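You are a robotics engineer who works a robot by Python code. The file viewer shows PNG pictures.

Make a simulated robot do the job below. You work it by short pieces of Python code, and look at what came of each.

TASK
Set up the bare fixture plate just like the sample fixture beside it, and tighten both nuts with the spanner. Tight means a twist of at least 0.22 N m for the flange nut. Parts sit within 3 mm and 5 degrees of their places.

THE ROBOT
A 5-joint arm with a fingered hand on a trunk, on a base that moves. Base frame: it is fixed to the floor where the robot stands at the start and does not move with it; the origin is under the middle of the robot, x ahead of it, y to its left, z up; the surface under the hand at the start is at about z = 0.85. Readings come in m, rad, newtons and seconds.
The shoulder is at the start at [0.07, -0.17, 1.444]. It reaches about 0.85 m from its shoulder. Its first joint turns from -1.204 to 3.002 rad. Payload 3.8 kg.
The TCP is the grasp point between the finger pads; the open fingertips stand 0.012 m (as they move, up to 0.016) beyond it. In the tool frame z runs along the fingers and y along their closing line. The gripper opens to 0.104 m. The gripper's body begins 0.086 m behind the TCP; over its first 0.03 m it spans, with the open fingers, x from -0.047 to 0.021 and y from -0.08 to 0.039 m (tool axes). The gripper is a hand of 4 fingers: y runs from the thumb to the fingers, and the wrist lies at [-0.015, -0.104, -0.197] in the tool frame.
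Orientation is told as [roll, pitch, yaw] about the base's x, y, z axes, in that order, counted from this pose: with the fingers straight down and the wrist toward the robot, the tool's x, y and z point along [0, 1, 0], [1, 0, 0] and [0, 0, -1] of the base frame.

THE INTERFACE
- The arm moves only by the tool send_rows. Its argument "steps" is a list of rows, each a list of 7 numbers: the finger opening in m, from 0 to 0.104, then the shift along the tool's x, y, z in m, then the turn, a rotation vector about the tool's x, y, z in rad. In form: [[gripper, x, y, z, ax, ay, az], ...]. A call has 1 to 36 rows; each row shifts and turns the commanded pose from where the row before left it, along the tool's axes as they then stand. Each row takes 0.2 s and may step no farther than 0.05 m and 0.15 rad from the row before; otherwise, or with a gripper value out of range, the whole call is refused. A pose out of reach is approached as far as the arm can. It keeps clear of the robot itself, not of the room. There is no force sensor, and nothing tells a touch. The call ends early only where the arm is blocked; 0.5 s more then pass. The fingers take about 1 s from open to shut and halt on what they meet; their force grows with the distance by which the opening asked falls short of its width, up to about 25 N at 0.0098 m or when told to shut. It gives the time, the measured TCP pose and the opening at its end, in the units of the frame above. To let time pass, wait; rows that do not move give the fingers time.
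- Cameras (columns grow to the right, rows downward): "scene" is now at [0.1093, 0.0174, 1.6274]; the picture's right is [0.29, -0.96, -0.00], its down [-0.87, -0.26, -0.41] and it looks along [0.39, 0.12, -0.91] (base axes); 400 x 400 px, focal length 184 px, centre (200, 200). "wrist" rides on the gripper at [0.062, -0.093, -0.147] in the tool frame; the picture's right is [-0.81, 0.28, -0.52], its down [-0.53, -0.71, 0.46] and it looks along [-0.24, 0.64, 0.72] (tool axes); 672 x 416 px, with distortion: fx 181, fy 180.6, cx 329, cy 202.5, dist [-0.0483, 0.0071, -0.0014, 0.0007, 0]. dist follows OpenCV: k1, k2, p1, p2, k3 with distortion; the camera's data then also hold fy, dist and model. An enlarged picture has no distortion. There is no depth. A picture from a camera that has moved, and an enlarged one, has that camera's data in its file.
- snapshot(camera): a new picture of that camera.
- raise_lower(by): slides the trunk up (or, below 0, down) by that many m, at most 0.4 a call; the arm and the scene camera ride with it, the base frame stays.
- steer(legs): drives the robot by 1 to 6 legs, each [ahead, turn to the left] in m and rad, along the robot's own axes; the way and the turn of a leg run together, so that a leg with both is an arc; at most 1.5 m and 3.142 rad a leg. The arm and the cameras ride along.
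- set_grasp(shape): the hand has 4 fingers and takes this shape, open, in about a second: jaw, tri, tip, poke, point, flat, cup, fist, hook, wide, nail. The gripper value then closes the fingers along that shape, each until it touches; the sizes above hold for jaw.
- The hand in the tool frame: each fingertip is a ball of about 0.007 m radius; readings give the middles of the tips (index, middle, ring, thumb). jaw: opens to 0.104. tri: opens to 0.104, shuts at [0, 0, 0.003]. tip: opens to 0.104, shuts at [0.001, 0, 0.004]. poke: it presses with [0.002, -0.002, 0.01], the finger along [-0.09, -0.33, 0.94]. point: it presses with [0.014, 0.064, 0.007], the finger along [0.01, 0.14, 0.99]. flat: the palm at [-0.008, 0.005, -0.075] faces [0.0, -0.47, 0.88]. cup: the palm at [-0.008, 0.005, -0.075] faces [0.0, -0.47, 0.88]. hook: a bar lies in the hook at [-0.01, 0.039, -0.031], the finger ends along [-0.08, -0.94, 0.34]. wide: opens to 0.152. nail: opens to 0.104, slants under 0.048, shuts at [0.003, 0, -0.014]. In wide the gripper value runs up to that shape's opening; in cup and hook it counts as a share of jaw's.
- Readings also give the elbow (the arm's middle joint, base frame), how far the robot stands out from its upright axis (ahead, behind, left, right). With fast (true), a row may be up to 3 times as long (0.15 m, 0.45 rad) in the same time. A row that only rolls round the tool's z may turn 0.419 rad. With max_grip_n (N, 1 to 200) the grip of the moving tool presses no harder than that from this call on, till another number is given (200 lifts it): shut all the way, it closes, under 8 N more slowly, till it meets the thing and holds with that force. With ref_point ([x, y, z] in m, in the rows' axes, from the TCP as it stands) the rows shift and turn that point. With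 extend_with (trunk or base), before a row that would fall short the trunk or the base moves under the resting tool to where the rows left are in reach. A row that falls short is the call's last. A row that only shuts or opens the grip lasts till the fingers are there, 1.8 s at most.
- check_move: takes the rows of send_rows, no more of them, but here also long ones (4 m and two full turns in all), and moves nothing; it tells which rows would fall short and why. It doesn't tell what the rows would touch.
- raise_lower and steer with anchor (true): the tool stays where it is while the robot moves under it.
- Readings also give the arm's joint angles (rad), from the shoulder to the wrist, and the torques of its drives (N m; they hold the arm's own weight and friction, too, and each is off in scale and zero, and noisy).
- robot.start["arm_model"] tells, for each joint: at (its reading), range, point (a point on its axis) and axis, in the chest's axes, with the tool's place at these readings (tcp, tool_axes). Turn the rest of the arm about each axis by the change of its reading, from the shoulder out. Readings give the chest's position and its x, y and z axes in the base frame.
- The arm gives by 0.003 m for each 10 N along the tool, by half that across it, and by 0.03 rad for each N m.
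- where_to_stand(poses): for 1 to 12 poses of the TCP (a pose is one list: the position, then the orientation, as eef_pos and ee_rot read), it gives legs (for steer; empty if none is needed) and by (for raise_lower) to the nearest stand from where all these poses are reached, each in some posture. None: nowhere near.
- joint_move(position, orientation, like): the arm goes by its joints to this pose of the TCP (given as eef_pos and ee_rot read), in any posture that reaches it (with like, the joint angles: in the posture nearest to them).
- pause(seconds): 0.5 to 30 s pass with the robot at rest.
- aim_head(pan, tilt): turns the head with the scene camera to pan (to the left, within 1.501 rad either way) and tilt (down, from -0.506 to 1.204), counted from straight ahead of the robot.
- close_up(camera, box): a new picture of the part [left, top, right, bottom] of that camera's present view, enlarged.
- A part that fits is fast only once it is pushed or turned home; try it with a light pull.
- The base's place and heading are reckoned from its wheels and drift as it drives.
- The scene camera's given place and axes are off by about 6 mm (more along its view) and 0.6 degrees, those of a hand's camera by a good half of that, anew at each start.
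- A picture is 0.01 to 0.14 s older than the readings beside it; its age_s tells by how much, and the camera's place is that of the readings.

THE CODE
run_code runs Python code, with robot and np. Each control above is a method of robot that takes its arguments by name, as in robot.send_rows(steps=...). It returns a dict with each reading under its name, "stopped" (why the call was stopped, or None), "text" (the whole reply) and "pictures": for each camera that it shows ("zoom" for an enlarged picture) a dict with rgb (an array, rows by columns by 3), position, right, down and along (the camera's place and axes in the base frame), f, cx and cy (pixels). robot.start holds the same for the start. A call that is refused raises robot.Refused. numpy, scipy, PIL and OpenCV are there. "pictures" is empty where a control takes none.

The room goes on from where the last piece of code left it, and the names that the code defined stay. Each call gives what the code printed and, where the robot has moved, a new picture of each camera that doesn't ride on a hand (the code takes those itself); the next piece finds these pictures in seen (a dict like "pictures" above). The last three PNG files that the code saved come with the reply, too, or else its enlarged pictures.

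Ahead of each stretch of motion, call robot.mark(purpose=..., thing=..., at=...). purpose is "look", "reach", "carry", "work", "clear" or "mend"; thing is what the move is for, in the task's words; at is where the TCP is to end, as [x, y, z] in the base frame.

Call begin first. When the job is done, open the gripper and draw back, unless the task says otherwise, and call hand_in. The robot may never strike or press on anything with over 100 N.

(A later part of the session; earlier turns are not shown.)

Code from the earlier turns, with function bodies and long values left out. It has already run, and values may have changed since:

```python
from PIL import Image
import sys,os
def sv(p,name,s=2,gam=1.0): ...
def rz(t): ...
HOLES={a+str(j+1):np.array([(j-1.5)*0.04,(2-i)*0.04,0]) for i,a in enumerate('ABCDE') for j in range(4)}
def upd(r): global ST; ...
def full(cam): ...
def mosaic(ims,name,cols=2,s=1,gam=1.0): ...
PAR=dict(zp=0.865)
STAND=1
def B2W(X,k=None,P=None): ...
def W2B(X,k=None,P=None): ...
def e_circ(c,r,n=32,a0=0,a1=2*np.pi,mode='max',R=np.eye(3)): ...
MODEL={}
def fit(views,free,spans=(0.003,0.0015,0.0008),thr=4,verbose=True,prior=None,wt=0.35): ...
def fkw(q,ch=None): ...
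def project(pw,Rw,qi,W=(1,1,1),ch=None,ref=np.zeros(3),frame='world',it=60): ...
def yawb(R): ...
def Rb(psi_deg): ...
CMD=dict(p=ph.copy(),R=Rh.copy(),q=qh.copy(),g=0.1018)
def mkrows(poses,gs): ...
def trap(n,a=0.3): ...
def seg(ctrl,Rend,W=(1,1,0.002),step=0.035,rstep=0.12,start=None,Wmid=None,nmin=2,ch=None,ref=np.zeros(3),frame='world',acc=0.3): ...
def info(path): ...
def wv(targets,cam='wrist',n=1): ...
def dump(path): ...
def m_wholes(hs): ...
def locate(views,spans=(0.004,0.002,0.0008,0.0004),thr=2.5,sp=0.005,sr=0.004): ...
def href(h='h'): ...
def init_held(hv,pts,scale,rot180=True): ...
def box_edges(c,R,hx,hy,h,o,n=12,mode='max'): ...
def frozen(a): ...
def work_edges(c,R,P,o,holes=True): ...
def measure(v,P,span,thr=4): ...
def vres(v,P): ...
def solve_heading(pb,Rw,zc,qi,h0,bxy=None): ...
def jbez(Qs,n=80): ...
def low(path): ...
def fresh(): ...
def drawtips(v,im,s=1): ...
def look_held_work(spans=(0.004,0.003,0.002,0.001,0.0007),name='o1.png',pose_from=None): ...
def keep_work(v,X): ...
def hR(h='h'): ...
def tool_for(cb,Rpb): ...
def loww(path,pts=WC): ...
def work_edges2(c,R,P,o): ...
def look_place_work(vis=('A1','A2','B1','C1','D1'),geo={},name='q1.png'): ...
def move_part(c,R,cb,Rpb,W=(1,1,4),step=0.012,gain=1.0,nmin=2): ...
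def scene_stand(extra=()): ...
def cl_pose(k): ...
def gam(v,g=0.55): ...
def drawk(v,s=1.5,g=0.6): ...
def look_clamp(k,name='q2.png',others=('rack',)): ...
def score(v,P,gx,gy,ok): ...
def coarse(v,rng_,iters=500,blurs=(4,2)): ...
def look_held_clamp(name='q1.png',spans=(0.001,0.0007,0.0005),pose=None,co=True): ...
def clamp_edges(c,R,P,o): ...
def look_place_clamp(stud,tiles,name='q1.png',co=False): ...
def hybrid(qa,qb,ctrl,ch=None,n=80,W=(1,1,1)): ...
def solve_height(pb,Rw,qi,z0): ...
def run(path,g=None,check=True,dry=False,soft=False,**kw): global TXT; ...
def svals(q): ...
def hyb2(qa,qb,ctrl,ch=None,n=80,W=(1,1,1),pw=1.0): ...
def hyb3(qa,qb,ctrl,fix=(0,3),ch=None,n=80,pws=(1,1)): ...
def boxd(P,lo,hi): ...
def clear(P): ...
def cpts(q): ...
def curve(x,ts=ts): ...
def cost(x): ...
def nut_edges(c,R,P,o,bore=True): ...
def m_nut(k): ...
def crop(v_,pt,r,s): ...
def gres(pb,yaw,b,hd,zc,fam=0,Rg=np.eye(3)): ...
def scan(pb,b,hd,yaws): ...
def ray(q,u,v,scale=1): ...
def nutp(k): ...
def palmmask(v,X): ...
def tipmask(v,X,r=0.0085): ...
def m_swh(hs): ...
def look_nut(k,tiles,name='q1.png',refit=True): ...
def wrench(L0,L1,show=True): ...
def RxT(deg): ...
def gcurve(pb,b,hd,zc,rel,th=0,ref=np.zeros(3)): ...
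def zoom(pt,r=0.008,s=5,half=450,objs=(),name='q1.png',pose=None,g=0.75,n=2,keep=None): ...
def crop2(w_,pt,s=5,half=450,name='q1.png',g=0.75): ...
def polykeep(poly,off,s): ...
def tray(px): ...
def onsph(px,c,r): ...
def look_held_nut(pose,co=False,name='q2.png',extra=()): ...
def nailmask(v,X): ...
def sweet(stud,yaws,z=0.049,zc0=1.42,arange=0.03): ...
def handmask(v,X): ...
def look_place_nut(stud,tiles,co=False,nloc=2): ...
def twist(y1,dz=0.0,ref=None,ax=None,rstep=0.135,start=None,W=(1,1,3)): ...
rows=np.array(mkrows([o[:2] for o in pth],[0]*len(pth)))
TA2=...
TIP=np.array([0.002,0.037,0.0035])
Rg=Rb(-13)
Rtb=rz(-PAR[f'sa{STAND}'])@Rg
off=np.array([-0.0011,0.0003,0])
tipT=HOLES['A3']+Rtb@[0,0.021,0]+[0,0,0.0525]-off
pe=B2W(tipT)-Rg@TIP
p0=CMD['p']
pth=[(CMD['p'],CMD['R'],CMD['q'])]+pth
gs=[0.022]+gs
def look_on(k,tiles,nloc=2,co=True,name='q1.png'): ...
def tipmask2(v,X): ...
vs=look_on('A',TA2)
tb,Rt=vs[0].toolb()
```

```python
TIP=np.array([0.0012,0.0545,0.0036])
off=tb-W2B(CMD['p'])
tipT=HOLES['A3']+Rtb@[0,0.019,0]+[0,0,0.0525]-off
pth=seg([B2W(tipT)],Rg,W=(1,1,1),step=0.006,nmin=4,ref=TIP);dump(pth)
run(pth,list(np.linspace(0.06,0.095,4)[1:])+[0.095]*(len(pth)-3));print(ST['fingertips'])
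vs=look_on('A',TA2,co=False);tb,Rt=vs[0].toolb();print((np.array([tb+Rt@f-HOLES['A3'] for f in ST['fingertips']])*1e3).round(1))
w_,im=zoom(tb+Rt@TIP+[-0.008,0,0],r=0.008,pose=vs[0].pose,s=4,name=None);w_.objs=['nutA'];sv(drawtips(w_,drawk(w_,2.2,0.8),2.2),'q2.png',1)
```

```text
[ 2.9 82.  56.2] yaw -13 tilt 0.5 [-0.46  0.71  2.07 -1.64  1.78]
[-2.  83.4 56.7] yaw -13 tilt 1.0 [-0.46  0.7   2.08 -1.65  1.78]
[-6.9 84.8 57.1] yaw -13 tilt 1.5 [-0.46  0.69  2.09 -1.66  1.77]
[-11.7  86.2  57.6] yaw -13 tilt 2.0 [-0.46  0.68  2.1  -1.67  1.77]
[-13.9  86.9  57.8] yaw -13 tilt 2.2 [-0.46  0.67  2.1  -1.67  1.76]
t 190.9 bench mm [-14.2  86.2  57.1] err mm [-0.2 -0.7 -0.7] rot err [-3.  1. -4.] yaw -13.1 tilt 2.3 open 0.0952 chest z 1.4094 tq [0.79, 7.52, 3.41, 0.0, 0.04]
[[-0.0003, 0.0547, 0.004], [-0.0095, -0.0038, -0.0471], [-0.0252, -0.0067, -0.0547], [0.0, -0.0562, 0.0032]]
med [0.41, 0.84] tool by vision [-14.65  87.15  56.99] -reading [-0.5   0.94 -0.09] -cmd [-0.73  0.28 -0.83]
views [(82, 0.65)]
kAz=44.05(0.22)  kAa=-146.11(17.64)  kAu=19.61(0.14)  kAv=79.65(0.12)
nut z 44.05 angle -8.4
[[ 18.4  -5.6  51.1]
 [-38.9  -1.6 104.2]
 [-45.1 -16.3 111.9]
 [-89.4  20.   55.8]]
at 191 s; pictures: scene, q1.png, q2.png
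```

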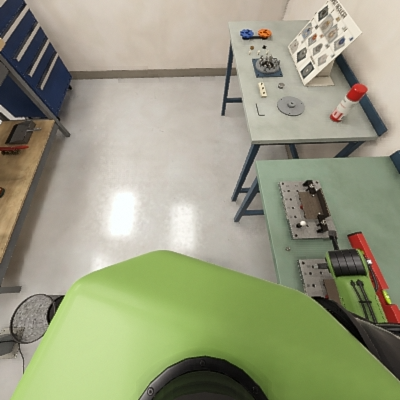

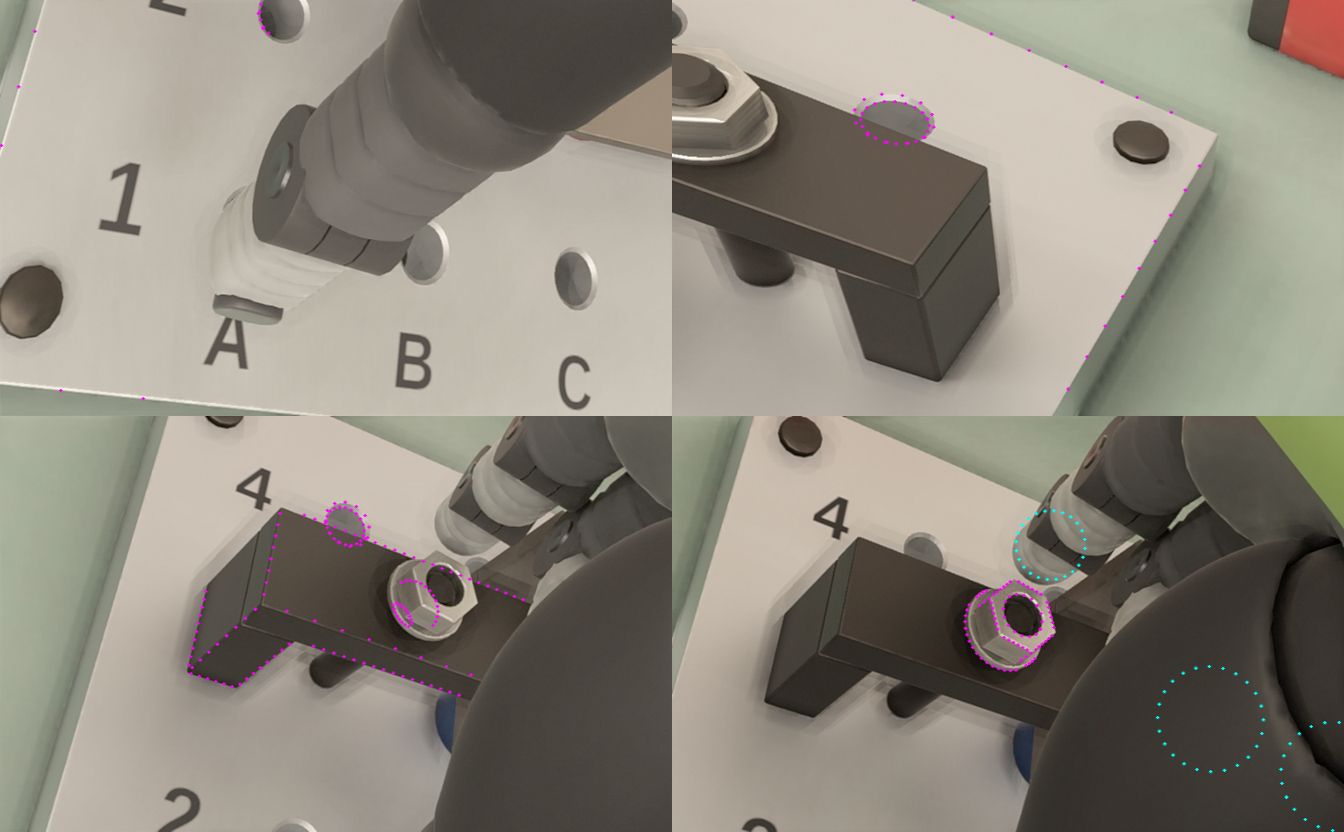

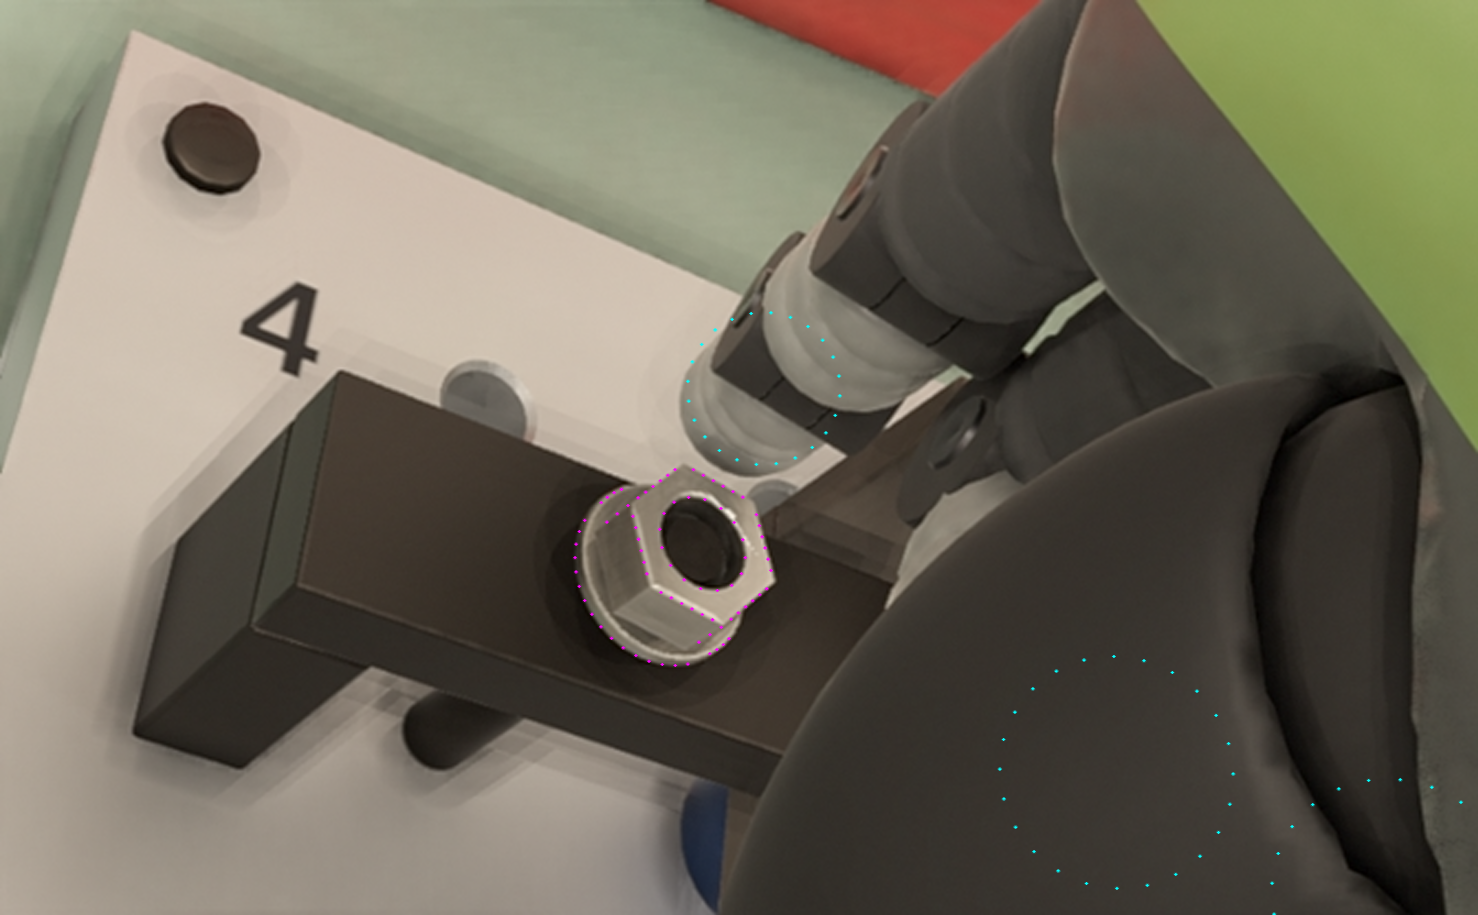

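```python
def orbit(stud,off,tip,R1,deg,z1,yaw,r_end=None,dstep=20,lead=25):
    c=HOLES[stud]-off;t0=W2B(CMD['p']+CMD['R']@tip)-c;r0=np.hypot(*t0[:2]);a0=np.arctan2(t0[1],t0[0]);z0=t0[2];q=CMD['q'];out=[];P=[]
    if r0>R1+0.002:
        for s in (0.35,0.75,1.0): P.append((r0+(R1-r0)*s,-np.radians(lead)*s*s,z0))
        d0=lead
    else: d0=0
    n=int(np.ceil((deg-d0)/dstep))
    for s in np.linspace(0,1,n+1)[1:]: P.append((R1,-np.radians(d0+(deg-d0)*s),z0+(z1-z0)*s))
    if r_end: P.append(((R1+r_end)/2,-np.radians(deg+12),z1));P.append((r_end,-np.radians(deg+16),z1))
    for r_,a,z in P:
        q=project(B2W(c+[r_*np.cos(a0+a),r_*np.sin(a0+a),z]),Rb(yaw),q,(1,1,1),None,tip);out.append((*fkw(q),q))
    return out
TIP=np.array([0.0003,0.0543,0.004]);off=np.array([-0.0008,0.0002,0.0])
pth=orbit('A3',off,TIP,0.0122,360,0.0512,-13);info(pth)
run(pth);print(ST['fingertips'])
TA3=[([0.0,0.10,0],0.05,[m_wholes(['A4']),'plate']),([0.05,0.23,0.0],0.04,['splate']),([0.02,0.09,0.03],0.035,['clampA']),([-0.04,0.26,0],0.025,[m_swh(['E2']),'splate'])]
vs=look_on('A',TA2);tb,Rt=vs[0].toolb();print((np.array([tb+Rt@f-HOLES['A3'] for f in ST['fingertips']])*1e3).round(1)[0])
w_,im=zoom(nutp('A')+[0,0,0.004],r=0.008,pose=vs[0].pose,s=4,name=None);w_.objs=['nutA'];sv(drawtips(w_,drawk(w_,2.2,0.8),2.2),'q2.png',1)
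```

```text
rows 20 margin 0.28 maxtilt 5.4 end [-0.02    0.0884  0.058 ] yaw -12.8 tilt 2.9 q [-0.45  0.66  2.11 -1.68  1.76]
t 195.5 bench mm [-20.5  88.5  59.5] err mm [-0.4  0.1  1.5] rot err [-2. -2.  7.] yaw -12.5 tilt 2.8 open 0.0962 chest z 1.4093 tq [-0.32, 6.53, 4.09, -0.17, 0.05]
[[0.0002, 0.0551, 0.0032], [-0.0095, -0.0038, -0.0471], [-0.0252, -0.0067, -0.0547], [0.0, -0.0562, 0.0032]]
med [0.56, 0.8] tool by vision [-21.07  88.53  58.34] -reading [-0.62  0.05 -1.14] -cmd [-1.03  0.14  0.33]
views [(81, 0.7)]
kAz=44.13(0.22)  kAa=-394.51(19.45)  kAu=19.73(0.14)  kAv=79.71(0.12)
nut z 44.13 angle -22.6
[12.5 -3.2 52.6]
at 196 s; pictures: scene, q1.png, q2.png
```

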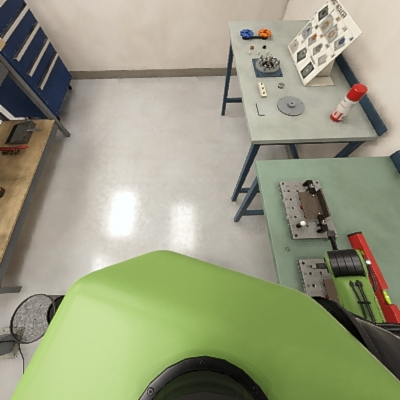

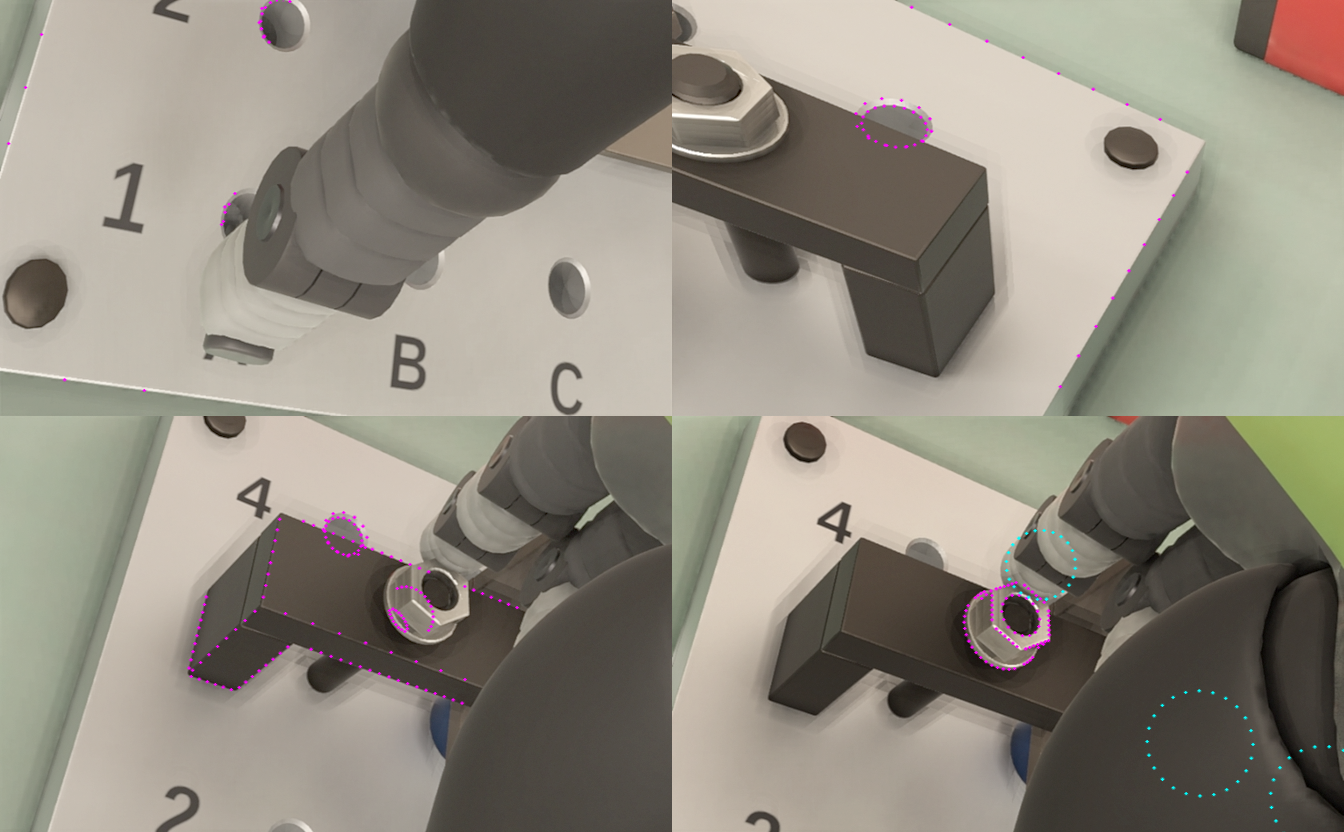

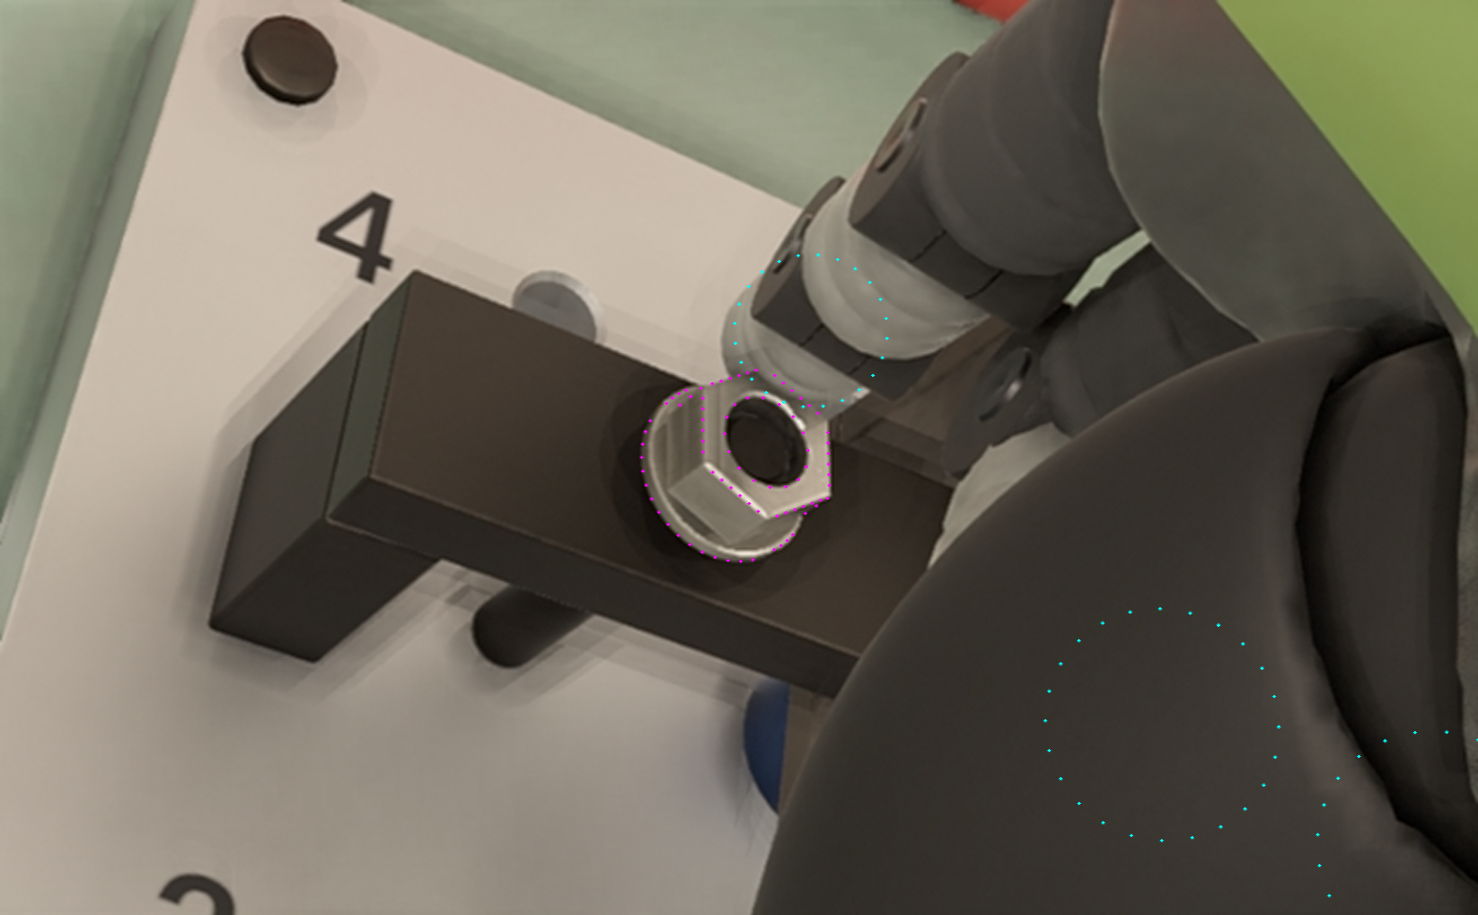

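```python
def orbit(stud,off,tip,R1,deg,z1,yaw,r_end=None,dstep=20,lead=30,zlead=None):
    c=HOLES[stud]-off;t0=W2B(CMD['p']+CMD['R']@tip)-c;r0=np.hypot(*t0[:2]);a0=np.arctan2(t0[1],t0[0]);z0=t0[2];q=CMD['q'];out=[];P=[];d0=0
    if abs(r0-R1)>0.0005:
        zl=z0 if zlead is None else zlead
        for s in ((0.35,0.75,1.0) if r0-R1>0.004 else (0.6,1.0)): P.append((r0+(R1-r0)*s,-np.radians(lead)*s*s,z0+(zl-z0)*s))
        d0=lead;z0=zl
    n=int(np.ceil((deg-d0)/dstep))
    for s in np.linspace(0,1,n+1)[1:]: P.append((R1,-np.radians(d0+(deg-d0)*s),z0+(z1-z0)*s))
    if r_end: P.append(((R1+r_end)/2,-np.radians(deg+12),z1));P.append((r_end,-np.radians(deg+16),z1))
    for r_,a,z in P:
        q=project(B2W(c+[r_*np.cos(a0+a),r_*np.sin(a0+a),z]),Rb(yaw),q,(1,1,1),None,tip);out.append((*fkw(q),q))
    return out
TIP=np.array([0.0005,0.0543,0.004])
pth=orbit('A3',off,TIP,0.0100,360,0.0495,-13,zlead=0.0498);info(pth)
run(pth,max_grip_n=15);print(ST['fingertips'])
vs=look_on('A',TA2);tb,Rt=vs[0].toolb();print((np.array([tb+Rt@f-HOLES['A3'] for f in ST['fingertips']])*1e3).round(1)[0])
w_,im=zoom(nutp('A')+[0,0,0.004],r=0.008,pose=vs[0].pose,s=4,name=None);w_.objs=['nutA'];sv(drawtips(w_,drawk(w_,2.2,0.8),2.2),'q2.png',1)
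```

```text
rows 19 margin 0.29 maxtilt 5.2 end [-0.0221  0.0889  0.0566] yaw -12.8 tilt 3.2 q [-0.46  0.66  2.11 -1.68  1.75]
t 199.6 bench mm [-21.1  89.6  56.7] err mm [1.  0.7 0.1] rot err [ 3. -2.  5.] yaw -12.5 tilt 3.0 open 0.0963 chest z 1.4093 tq [-1.15, 6.66, 3.66, -0.42, 0.08]
[[0.0008, 0.0562, 0.0029], [-0.0095, -0.0038, -0.0471], [-0.0252, -0.0067, -0.0547], [0.0, -0.0562, 0.0032]]
med [0.75, 0.6] tool by vision [-21.96  90.01  57.35] -reading [-0.86  0.42  0.67] -cmd [0.19 1.14 0.78]
views [(81, 0.73)]
kAz=43.78(0.22)  kAa=39.34(19.78)  kAu=19.70(0.14)  kAv=79.69(0.12)
nut z 43.78 angle 2.3
[12.8 -1.4 51.7]
at 200 s; pictures: scene, q1.png, q2.png
```

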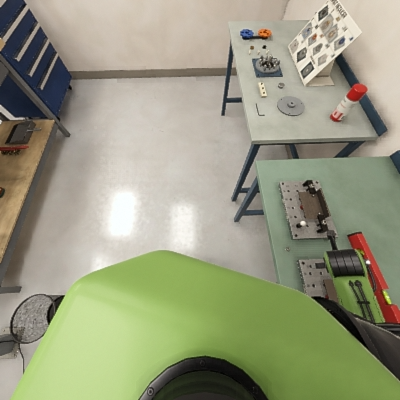

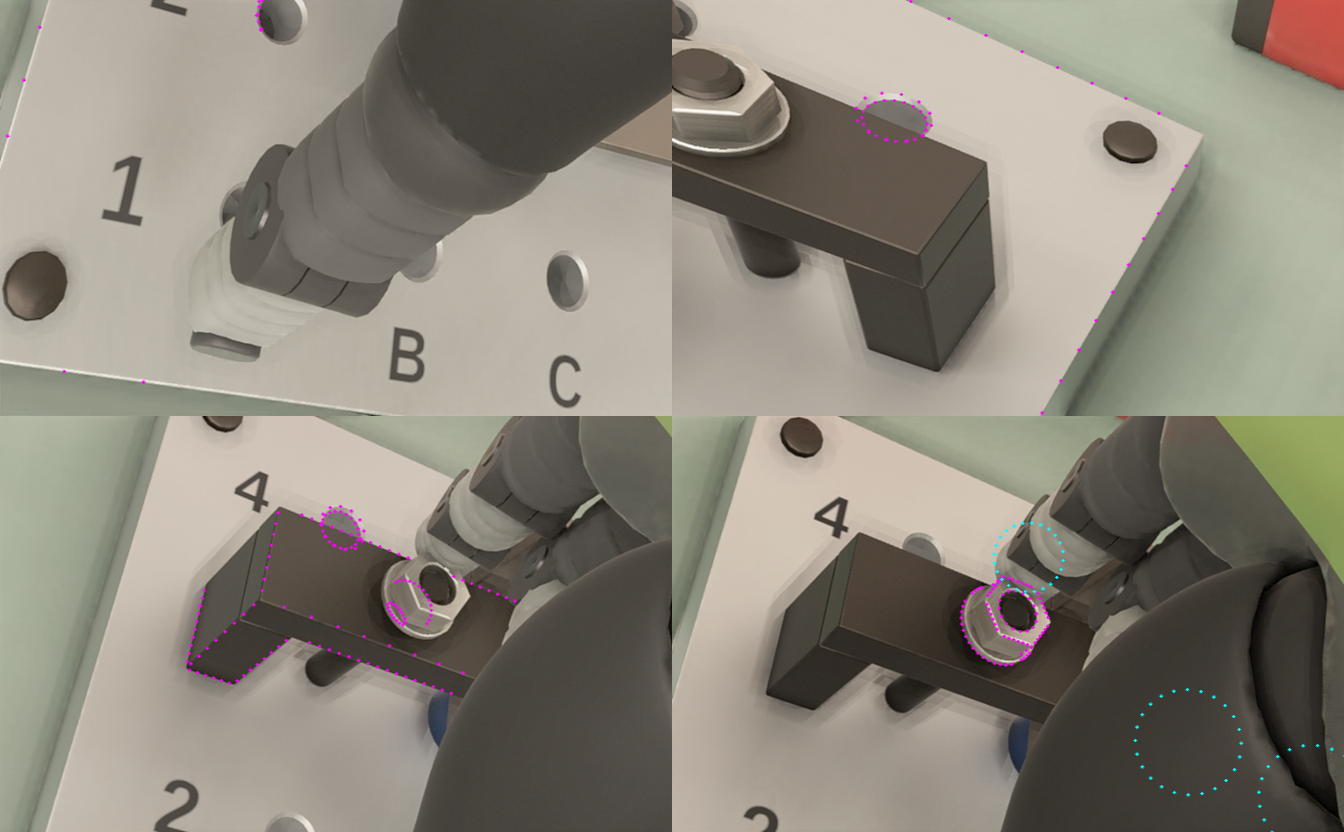

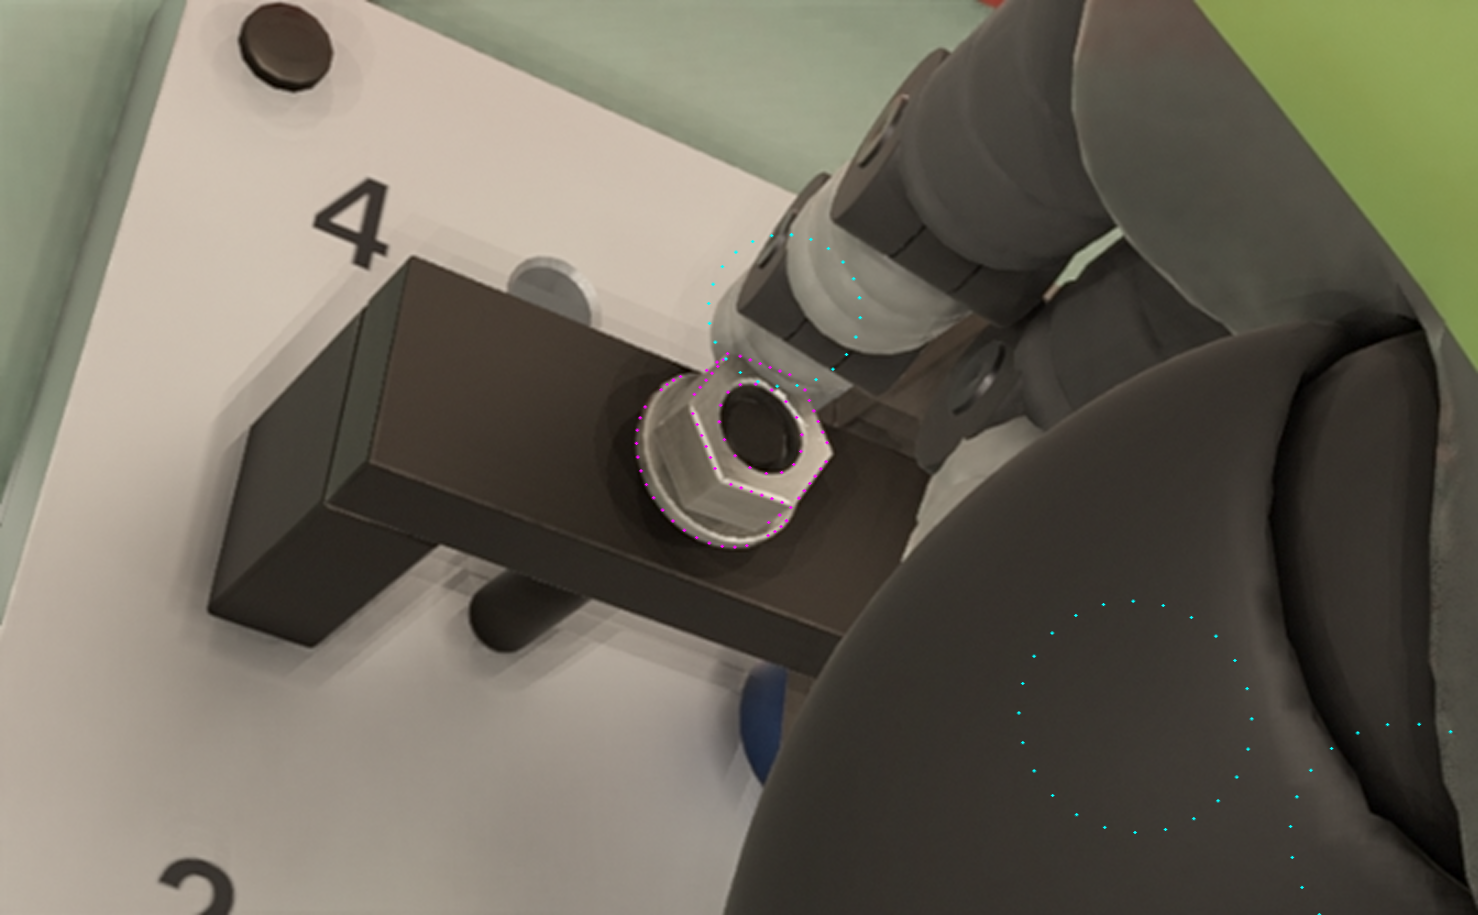

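```python
import glob
fs=sorted(glob.glob('/workdir/runs/start0/*zoom*'),key=lambda f:int(os.path.basename(f).split('_')[0]));print(os.getcwd(),len(fs),fs[-20:])
im=Image.open(fs[-1]);print(im.size,im.info)
```

```text
/workdir/runs/start0 0 []
Traceback (most recent call last):
  File "code176", line 4, in <module>
    im=Image.open(fs[-1]);print(im.size,im.info)
                  ~~^^^^
IndexError: list index out of range
at 200 s; pictures: none, as the robot has not moved
```

```python
NW=[]
def nutzoom(k,pose,n=8,name='q2.png'):
    w_=wv([(nutp(k)+[0,0,0.004],0.005,['nut'+k])],n=n)[0];w_.pose=pose;w_.keep=tipmask2;NW.append(w_)
    ob=w_.objs;w_.objs=[];a=crop2(w_,nutp(k)+[0,0,0.005],8,400,None,0.45);w_.objs=ob+[lambda P,o:[e_circ(HOLES[k+'3']+[0,0,0.0501],0.0031,24)]];b=crop2(w_,nutp(k)+[0,0,0.005],8,400,None,0.45);w_.objs=ob
    mosaic([a,b],name,2);return w_
w_=nutzoom('A',vs[0].pose)
```

```text
at 200 s; pictures: q2.png
```

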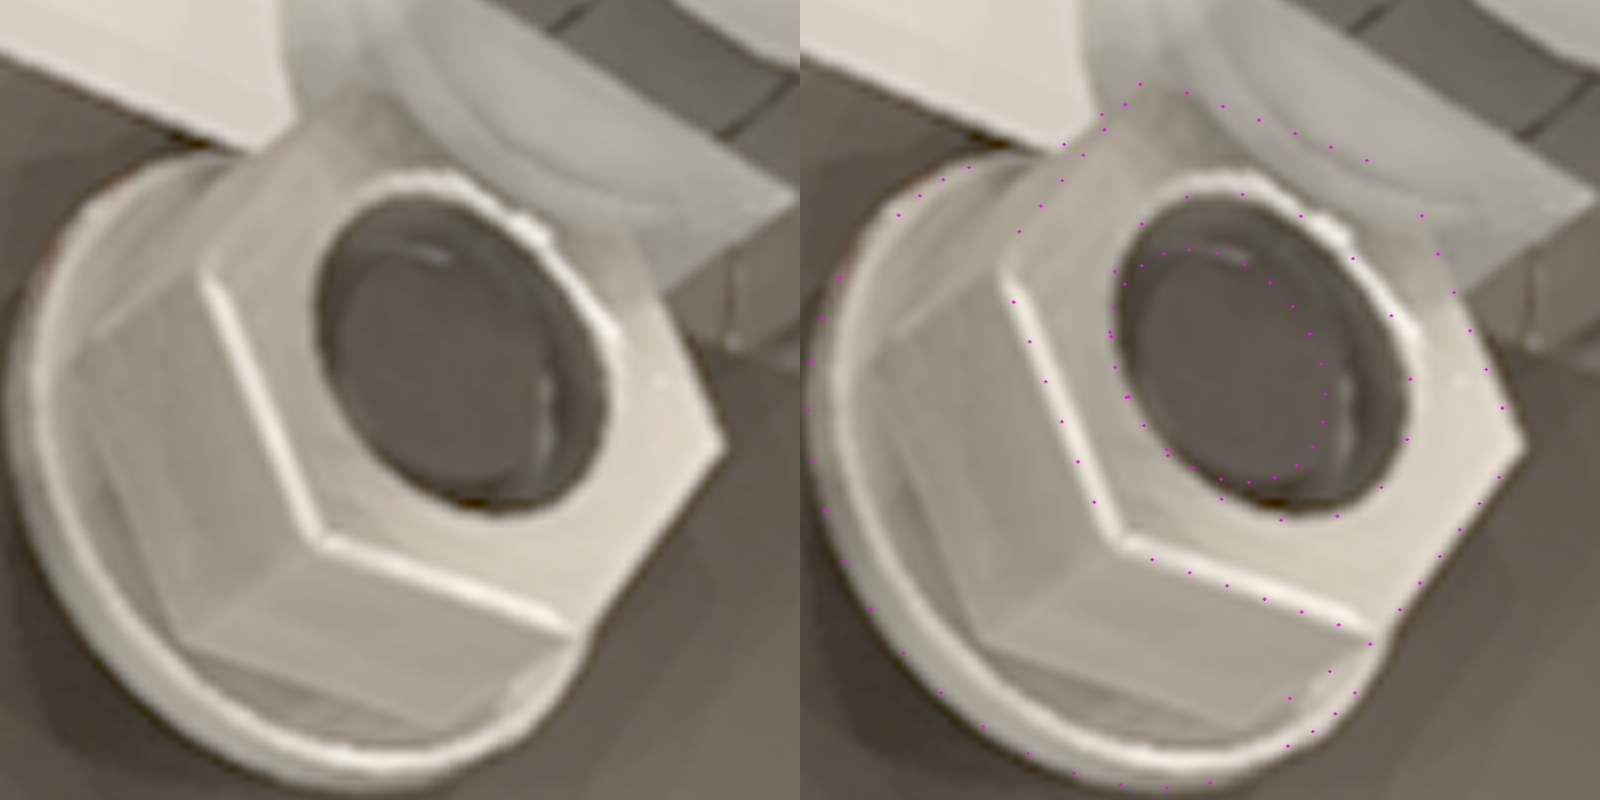

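```python
def quick(k='A',co=True):
    vs=wv(TA2[:2]+[(nutp(k)+[0,0,0.004],0.008,['nut'+k])],n=1)
    for v_ in vs: v_.keep=handmask
    pz=vs[0].pose;loc={f'n{pz}_{j}':(0.005 if j<3 else 0.004) for j in range(6)};fit(vs[:2],loc,(0.004,0.002,0.0008,0.0004),prior={j:0 for j in loc},thr=2.5,verbose=False)
    v_=gam(vs[-1],0.75);v_.keep=tipmask2
    if co: coarse(v_,{f'k{k}z':.0004,f'k{k}a':.35},iters=450,blurs=(2.5,1.5))
    PAR[f'k{k}a']=(PAR[f'k{k}a']+np.pi/6)%(np.pi/3)-np.pi/6
    fit([v_],{f'k{k}z':.001,f'k{k}a':.1,f'k{k}u':.0002,f'k{k}v':.0002},(0.0005,0.0003,0.0002),thr=1.5,prior={f'k{k}u':0.02,f'k{k}v':HOLES[k+'3'][1]},verbose=False)
    tb,Rt=vs[0].toolb();t_=tb+Rt@ST['fingertips'][0]-HOLES[k+'3'];NW.append(v_)
    print('nut z %.2f angle %.1f | tip r %.1f bearing %.0f z %.1f'%(PAR[f'k{k}z']*1e3,np.degrees(PAR[f'k{k}a']),np.hypot(*t_[:2])*1e3,np.degrees(np.arctan2(t_[1],t_[0])),t_[2]*1e3),ST['fingertips'][0]);return crop2(v_,nutp(k)+[0,0,0.005],3,200,None)
ims=[quick(co=False)]
for i in range(4):
    run(orbit('A3',off,TIP,0.0100,18,0.0495,-13));ims.append(quick())
mosaic(ims,'q1.png',5)
```

```text
nut z 43.67 angle 2.1 | tip r 13.1 bearing -6 z 51.4 [0.0008, 0.0562, 0.0029]
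t 200.6 bench mm [-22.2  86.5  57.3] err mm [1.2 0.5 0.7] rot err [ 6. -1.  3.] yaw -12.7 tilt 3.1 open 0.0948 chest z 1.4093 tq [-0.96, 6.29, 4.04, -0.31, 0.06]
nut z 43.53 angle -11.0 | tip r 12.7 bearing -22 z 51.3 [0.0008, 0.0562, 0.0029]
t 201.3 bench mm [-23.5  83.6  58.6] err mm [1.9 0.  1.9] rot err [ 3. -3. -2.] yaw -12.9 tilt 3.0 open 0.0934 chest z 1.4087 tq [-0.48, 5.87, 4.15, 0.21, 0.05]
nut z 43.44 angle 17.5 | tip r 13.1 bearing -50 z 51.5 [-0.0014, 0.0548, 0.0029]
t 201.8 bench mm [-27.2  79.9  58.7] err mm [ 0.8 -2.1  1.9] rot err [ 2. -4. -2.] yaw -13.0 tilt 3.2 open 0.0943 chest z 1.4087 tq [-0.3, 6.11, 4.69, 0.35, 0.06]
nut z 43.35 angle -1.9 | tip r 13.0 bearing -74 z 50.8 [-0.0012, 0.0529, 0.0039]
t 202.7 bench mm [-30.5  79.2  58.7] err mm [ 0.5 -2.   1.7] rot err [-2. -5. -7.] yaw -13.3 tilt 3.3 open 0.0953 chest z 1.4094 tq [0.72, 6.33, 4.58, 0.65, 0.02]
nut z 43.38 angle -28.0 | tip r 12.5 bearing -98 z 50.2 [0.0003, 0.0505, 0.0052]
at 203 s; pictures: scene, q1.png
```

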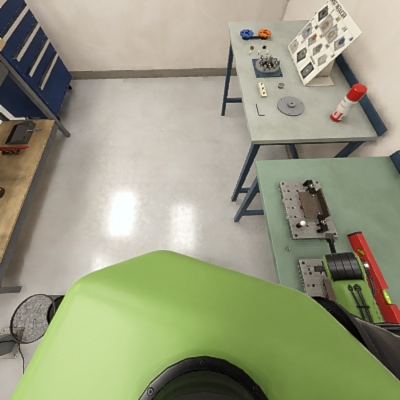

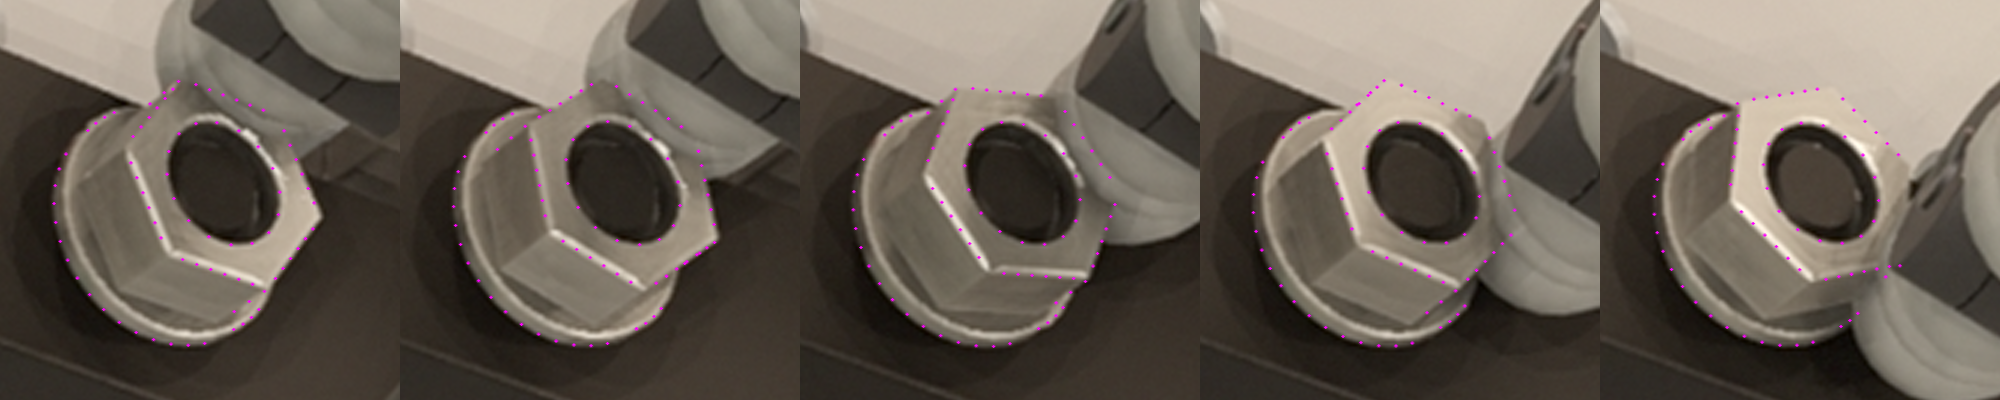

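```python
ims=[]
for i in range(5):
    run(orbit('A3',off,TIP,0.0100,24,0.0495,-13,dstep=12));ims.append(quick())
mosaic(ims,'q1.png',5)
```

```text
t 203.5 bench mm [-34.5  79.7  57.9] err mm [ 0.4 -2.   0.4] rot err [ 1. -4. -6.] yaw -13.2 tilt 3.9 open 0.0942 chest z 1.4094 tq [0.96, 6.72, 4.63, 0.58, 0.0]
nut z 43.37 angle -28.1 | tip r 12.5 bearing -100 z 50.4 [-0.0002, 0.055, 0.0036]
t 204.4 bench mm [-39.3  81.1  58.1] err mm [-1.  -2.6  0.2] rot err [-3. -3. -3.] yaw -13.0 tilt 4.4 open 0.092 chest z 1.4094 tq [1.61, 6.83, 4.27, 0.57, -0.01]
nut z 43.30 angle -30.5 | tip r 13.9 bearing -132 z 49.8 [-0.0002, 0.052, 0.0038]
t 205.3 bench mm [-41.5  83.   59.3] err mm [-0.8 -3.9  1. ] rot err [-5. -3. -5.] yaw -13.0 tilt 4.8 open 0.0917 chest z 1.4102 tq [2.47, 7.59, 4.81, 1.14, 0.1]
nut z 43.31 angle 28.5 | tip r 14.1 bearing -137 z 50.8 [-0.0011, 0.0541, 0.0031]
t 206.2 bench mm [-42.5  84.5  58.9] err mm [-0.9 -6.2  0.5] rot err [-10.  -3. -17.] yaw -13.7 tilt 5.0 open 0.0912 chest z 1.4104 tq [4.69, 7.31, 5.64, 2.16, 0.03]
nut z 43.28 angle 28.7 | tip r 13.1 bearing -138 z 50.7 [-0.0015, 0.0554, 0.0028]
t 207.1 bench mm [-41.5  96.2  59.8] err mm [-0.6  1.6  1.2] rot err [-1.  0.  2.] yaw -12.5 tilt 5.3 open 0.0954 chest z 1.4101 tq [-0.16, 8.01, 3.8, -0.18, 0.06]
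nut z 44.55 angle -3.4 | tip r 15.3 bearing 156 z 49.0 [0.001, 0.0495, 0.0054]
at 207 s; pictures: scene, q1.png
```

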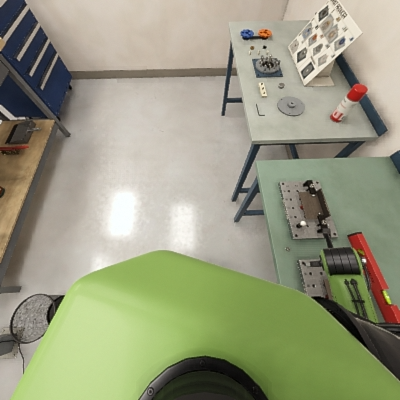

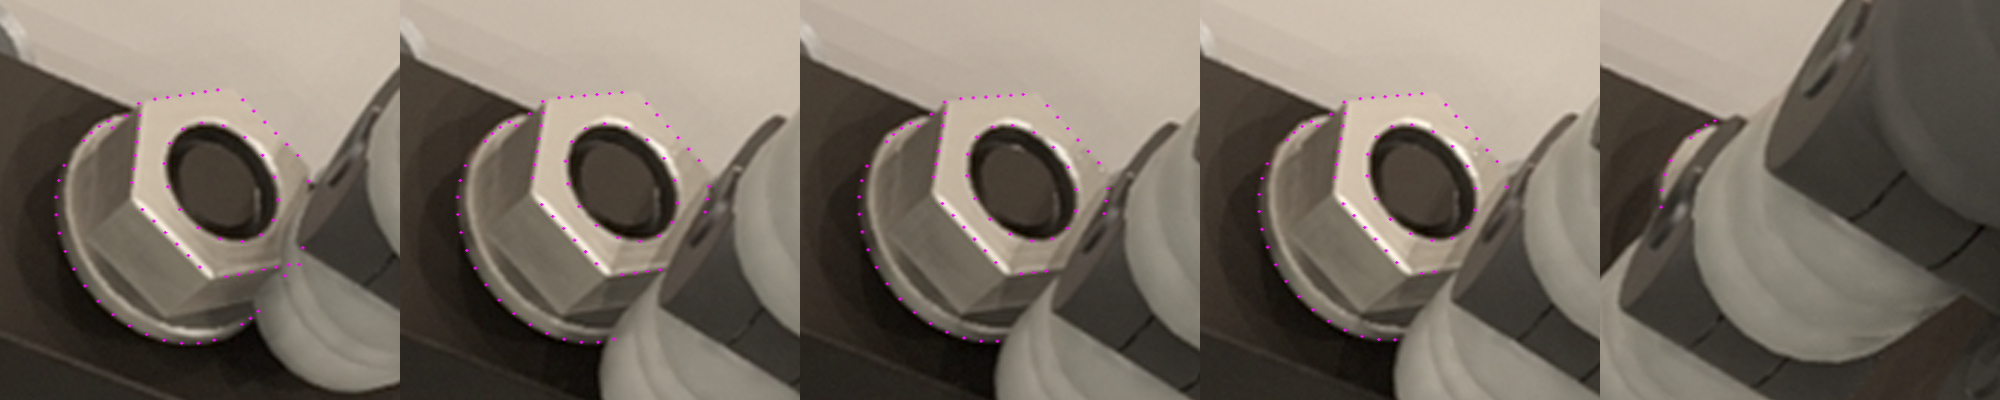

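```python
def polar_path(stud,off,tip,P,yaw):
    c=HOLES[stud]-off;q=CMD['q'];out=[]
    for r_,a,z in P:
        a=np.radians(a);q=project(B2W(c+[r_*np.cos(a),r_*np.sin(a),z]),Rb(yaw),q,(1,1,1),None,tip);out.append((*fkw(q),q))
    return out
def sweep(yaw,z,R1=0.0100,back=True,rb=0.021):
    P=[(rb,-150,z),(rb,-178,z),(rb,-206,z),(rb,-234,z)] if back else []
    P+=[(0.0185,-257,z),(0.0145,-273,z),(0.011,-286,z)]+[(R1,a,z) for a in np.linspace(56,-76,7)]+[(0.0135,-90,z),(0.018,-105,z),(0.0205,-125,z)]
    return [(r_,a+yaw,z_) for r_,a,z_ in P]
PAR.update(kAz=0.0433,kAa=np.radians(-31))
P=[(0.017,-208,0.0495),(0.021,-225,0.0495),(0.021,-247,0.0495)]+sweep(-13,0.0493,back=False)
pth=polar_path('A3',off,TIP,P[:-1],-13);info(pth);run(pth);sv(quick(),'q1.png',2)
```

```text
rows 15 margin 0.28 maxtilt 6.3 end [-0.0401  0.0754  0.0573] yaw -12.9 tilt 4.2 q [-0.51  0.65  2.16 -1.68  1.79]
t 210.6 bench mm [-41.2  75.1  58.4] err mm [-1.1 -0.3  1. ] rot err [-1.  1. -1.] yaw -12.9 tilt 4.2 open 0.0953 chest z 1.4101 tq [-0.3, 6.74, 3.72, -0.1, 0.04]
nut z 43.05 angle -10.8 | tip r 18.1 bearing -118 z 49.4 [0.0006, 0.0542, 0.004]
at 211 s; pictures: scene, q1.png
```

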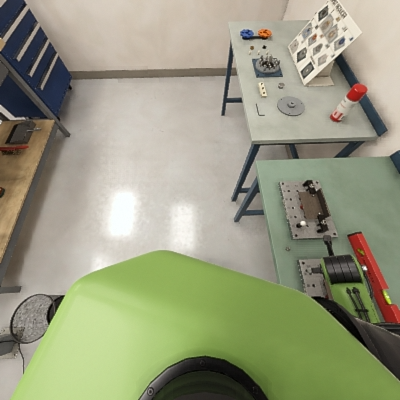

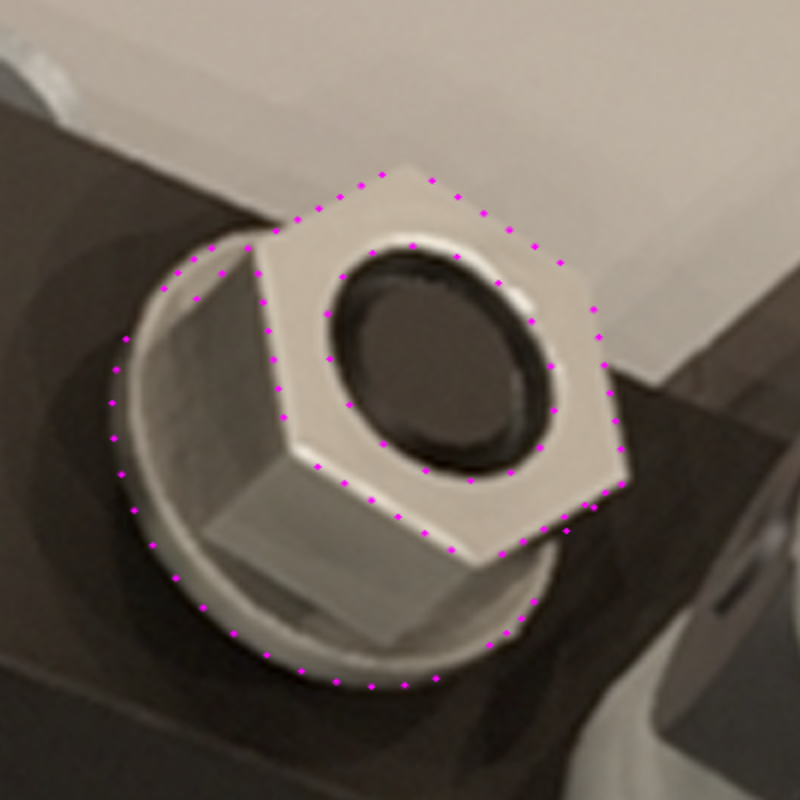

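```python
def sweeps(n,z0,z1,R1,stud='A3',yaw=-13,first=True):
    P=[(0.0205,-127+yaw,z0)]
    for i,z in enumerate(np.linspace(z0,z1,n)): P+=sweep(yaw,z,R1)
    return polar_path(stud,off,TIP,P[:-1],yaw)
pth=sweeps(2,0.0492,0.049,0.009);info(pth);run(pth);PAR['kAz']-=0.0008;sv(quick(),'q1.png',2)
```

```text
rows 34 margin 0.28 maxtilt 6.5 end [-0.0401  0.0753  0.0572] yaw -12.9 tilt 4.4 q [-0.51  0.65  2.16 -1.68  1.78]
t 217.9 bench mm [-41.1  75.9  57.7] err mm [-0.9  0.5  0.5] rot err [ 1. -1.  4.] yaw -12.6 tilt 4.3 open 0.0931 chest z 1.4101 tq [-0.44, 6.79, 3.89, -0.08, 0.03]
nut z 42.60 angle -27.2 | tip r 18.3 bearing -121 z 49.2 [0.0011, 0.0537, 0.0041]
at 218 s; pictures: scene, q1.png
```

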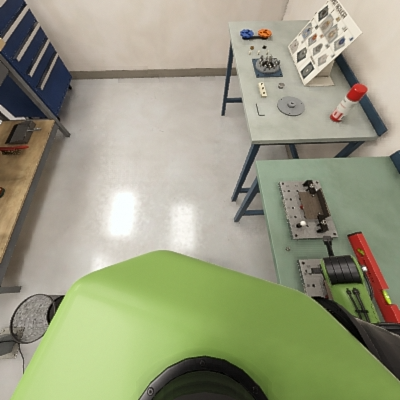

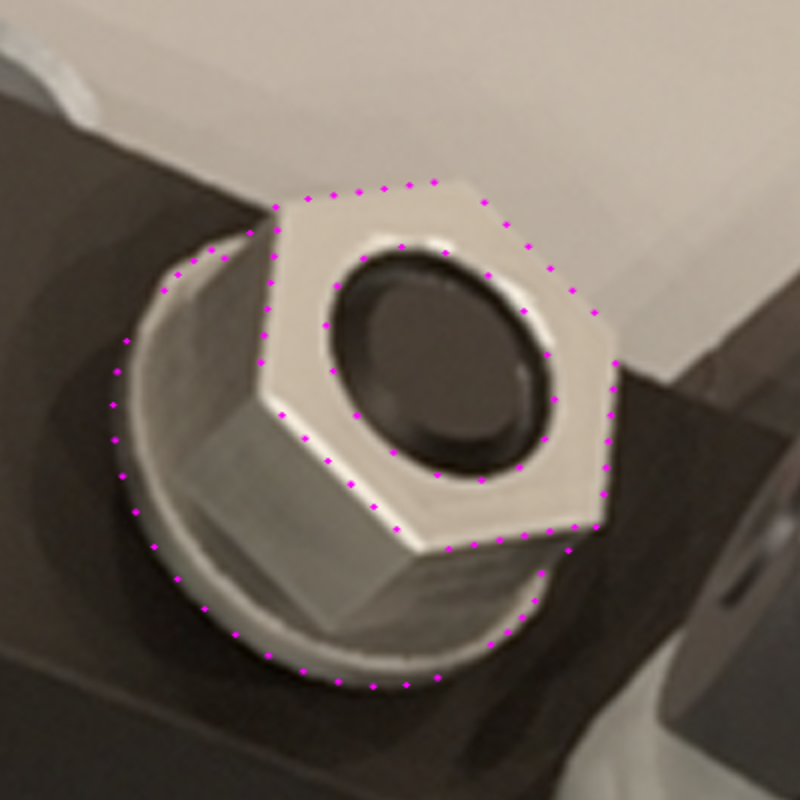

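```python
for i in range(2):
    pth=sweeps(2,0.049,0.049,0.0095);run(pth);PAR['kAz']-=0.0006;im=quick()
sv(im,'q1.png',2)
```

```text
t 225.2 bench mm [-40.8  74.8  58.7] err mm [-0.7 -0.5  1.5] rot err [ 4. -3.  3.] yaw -12.7 tilt 4.1 open 0.095 chest z 1.4101 tq [-0.37, 6.58, 3.61, -0.12, 0.0]
nut z 42.01 angle -28.4 | tip r 19.8 bearing -130 z 49.8 [0.0014, 0.0509, 0.005]
t 232.4 bench mm [-41.4  73.6  60.3] err mm [-1.3 -1.7  3.1] rot err [-2. -3. -3.] yaw -13.0 tilt 4.2 open 0.095 chest z 1.4101 tq [0.04, 6.57, 3.86, -0.18, 0.01]
nut z 41.50 angle 29.6 | tip r 21.3 bearing -119 z 51.6 [-0.0004, 0.0537, 0.0036]
at 232 s; pictures: scene, q1.png
```

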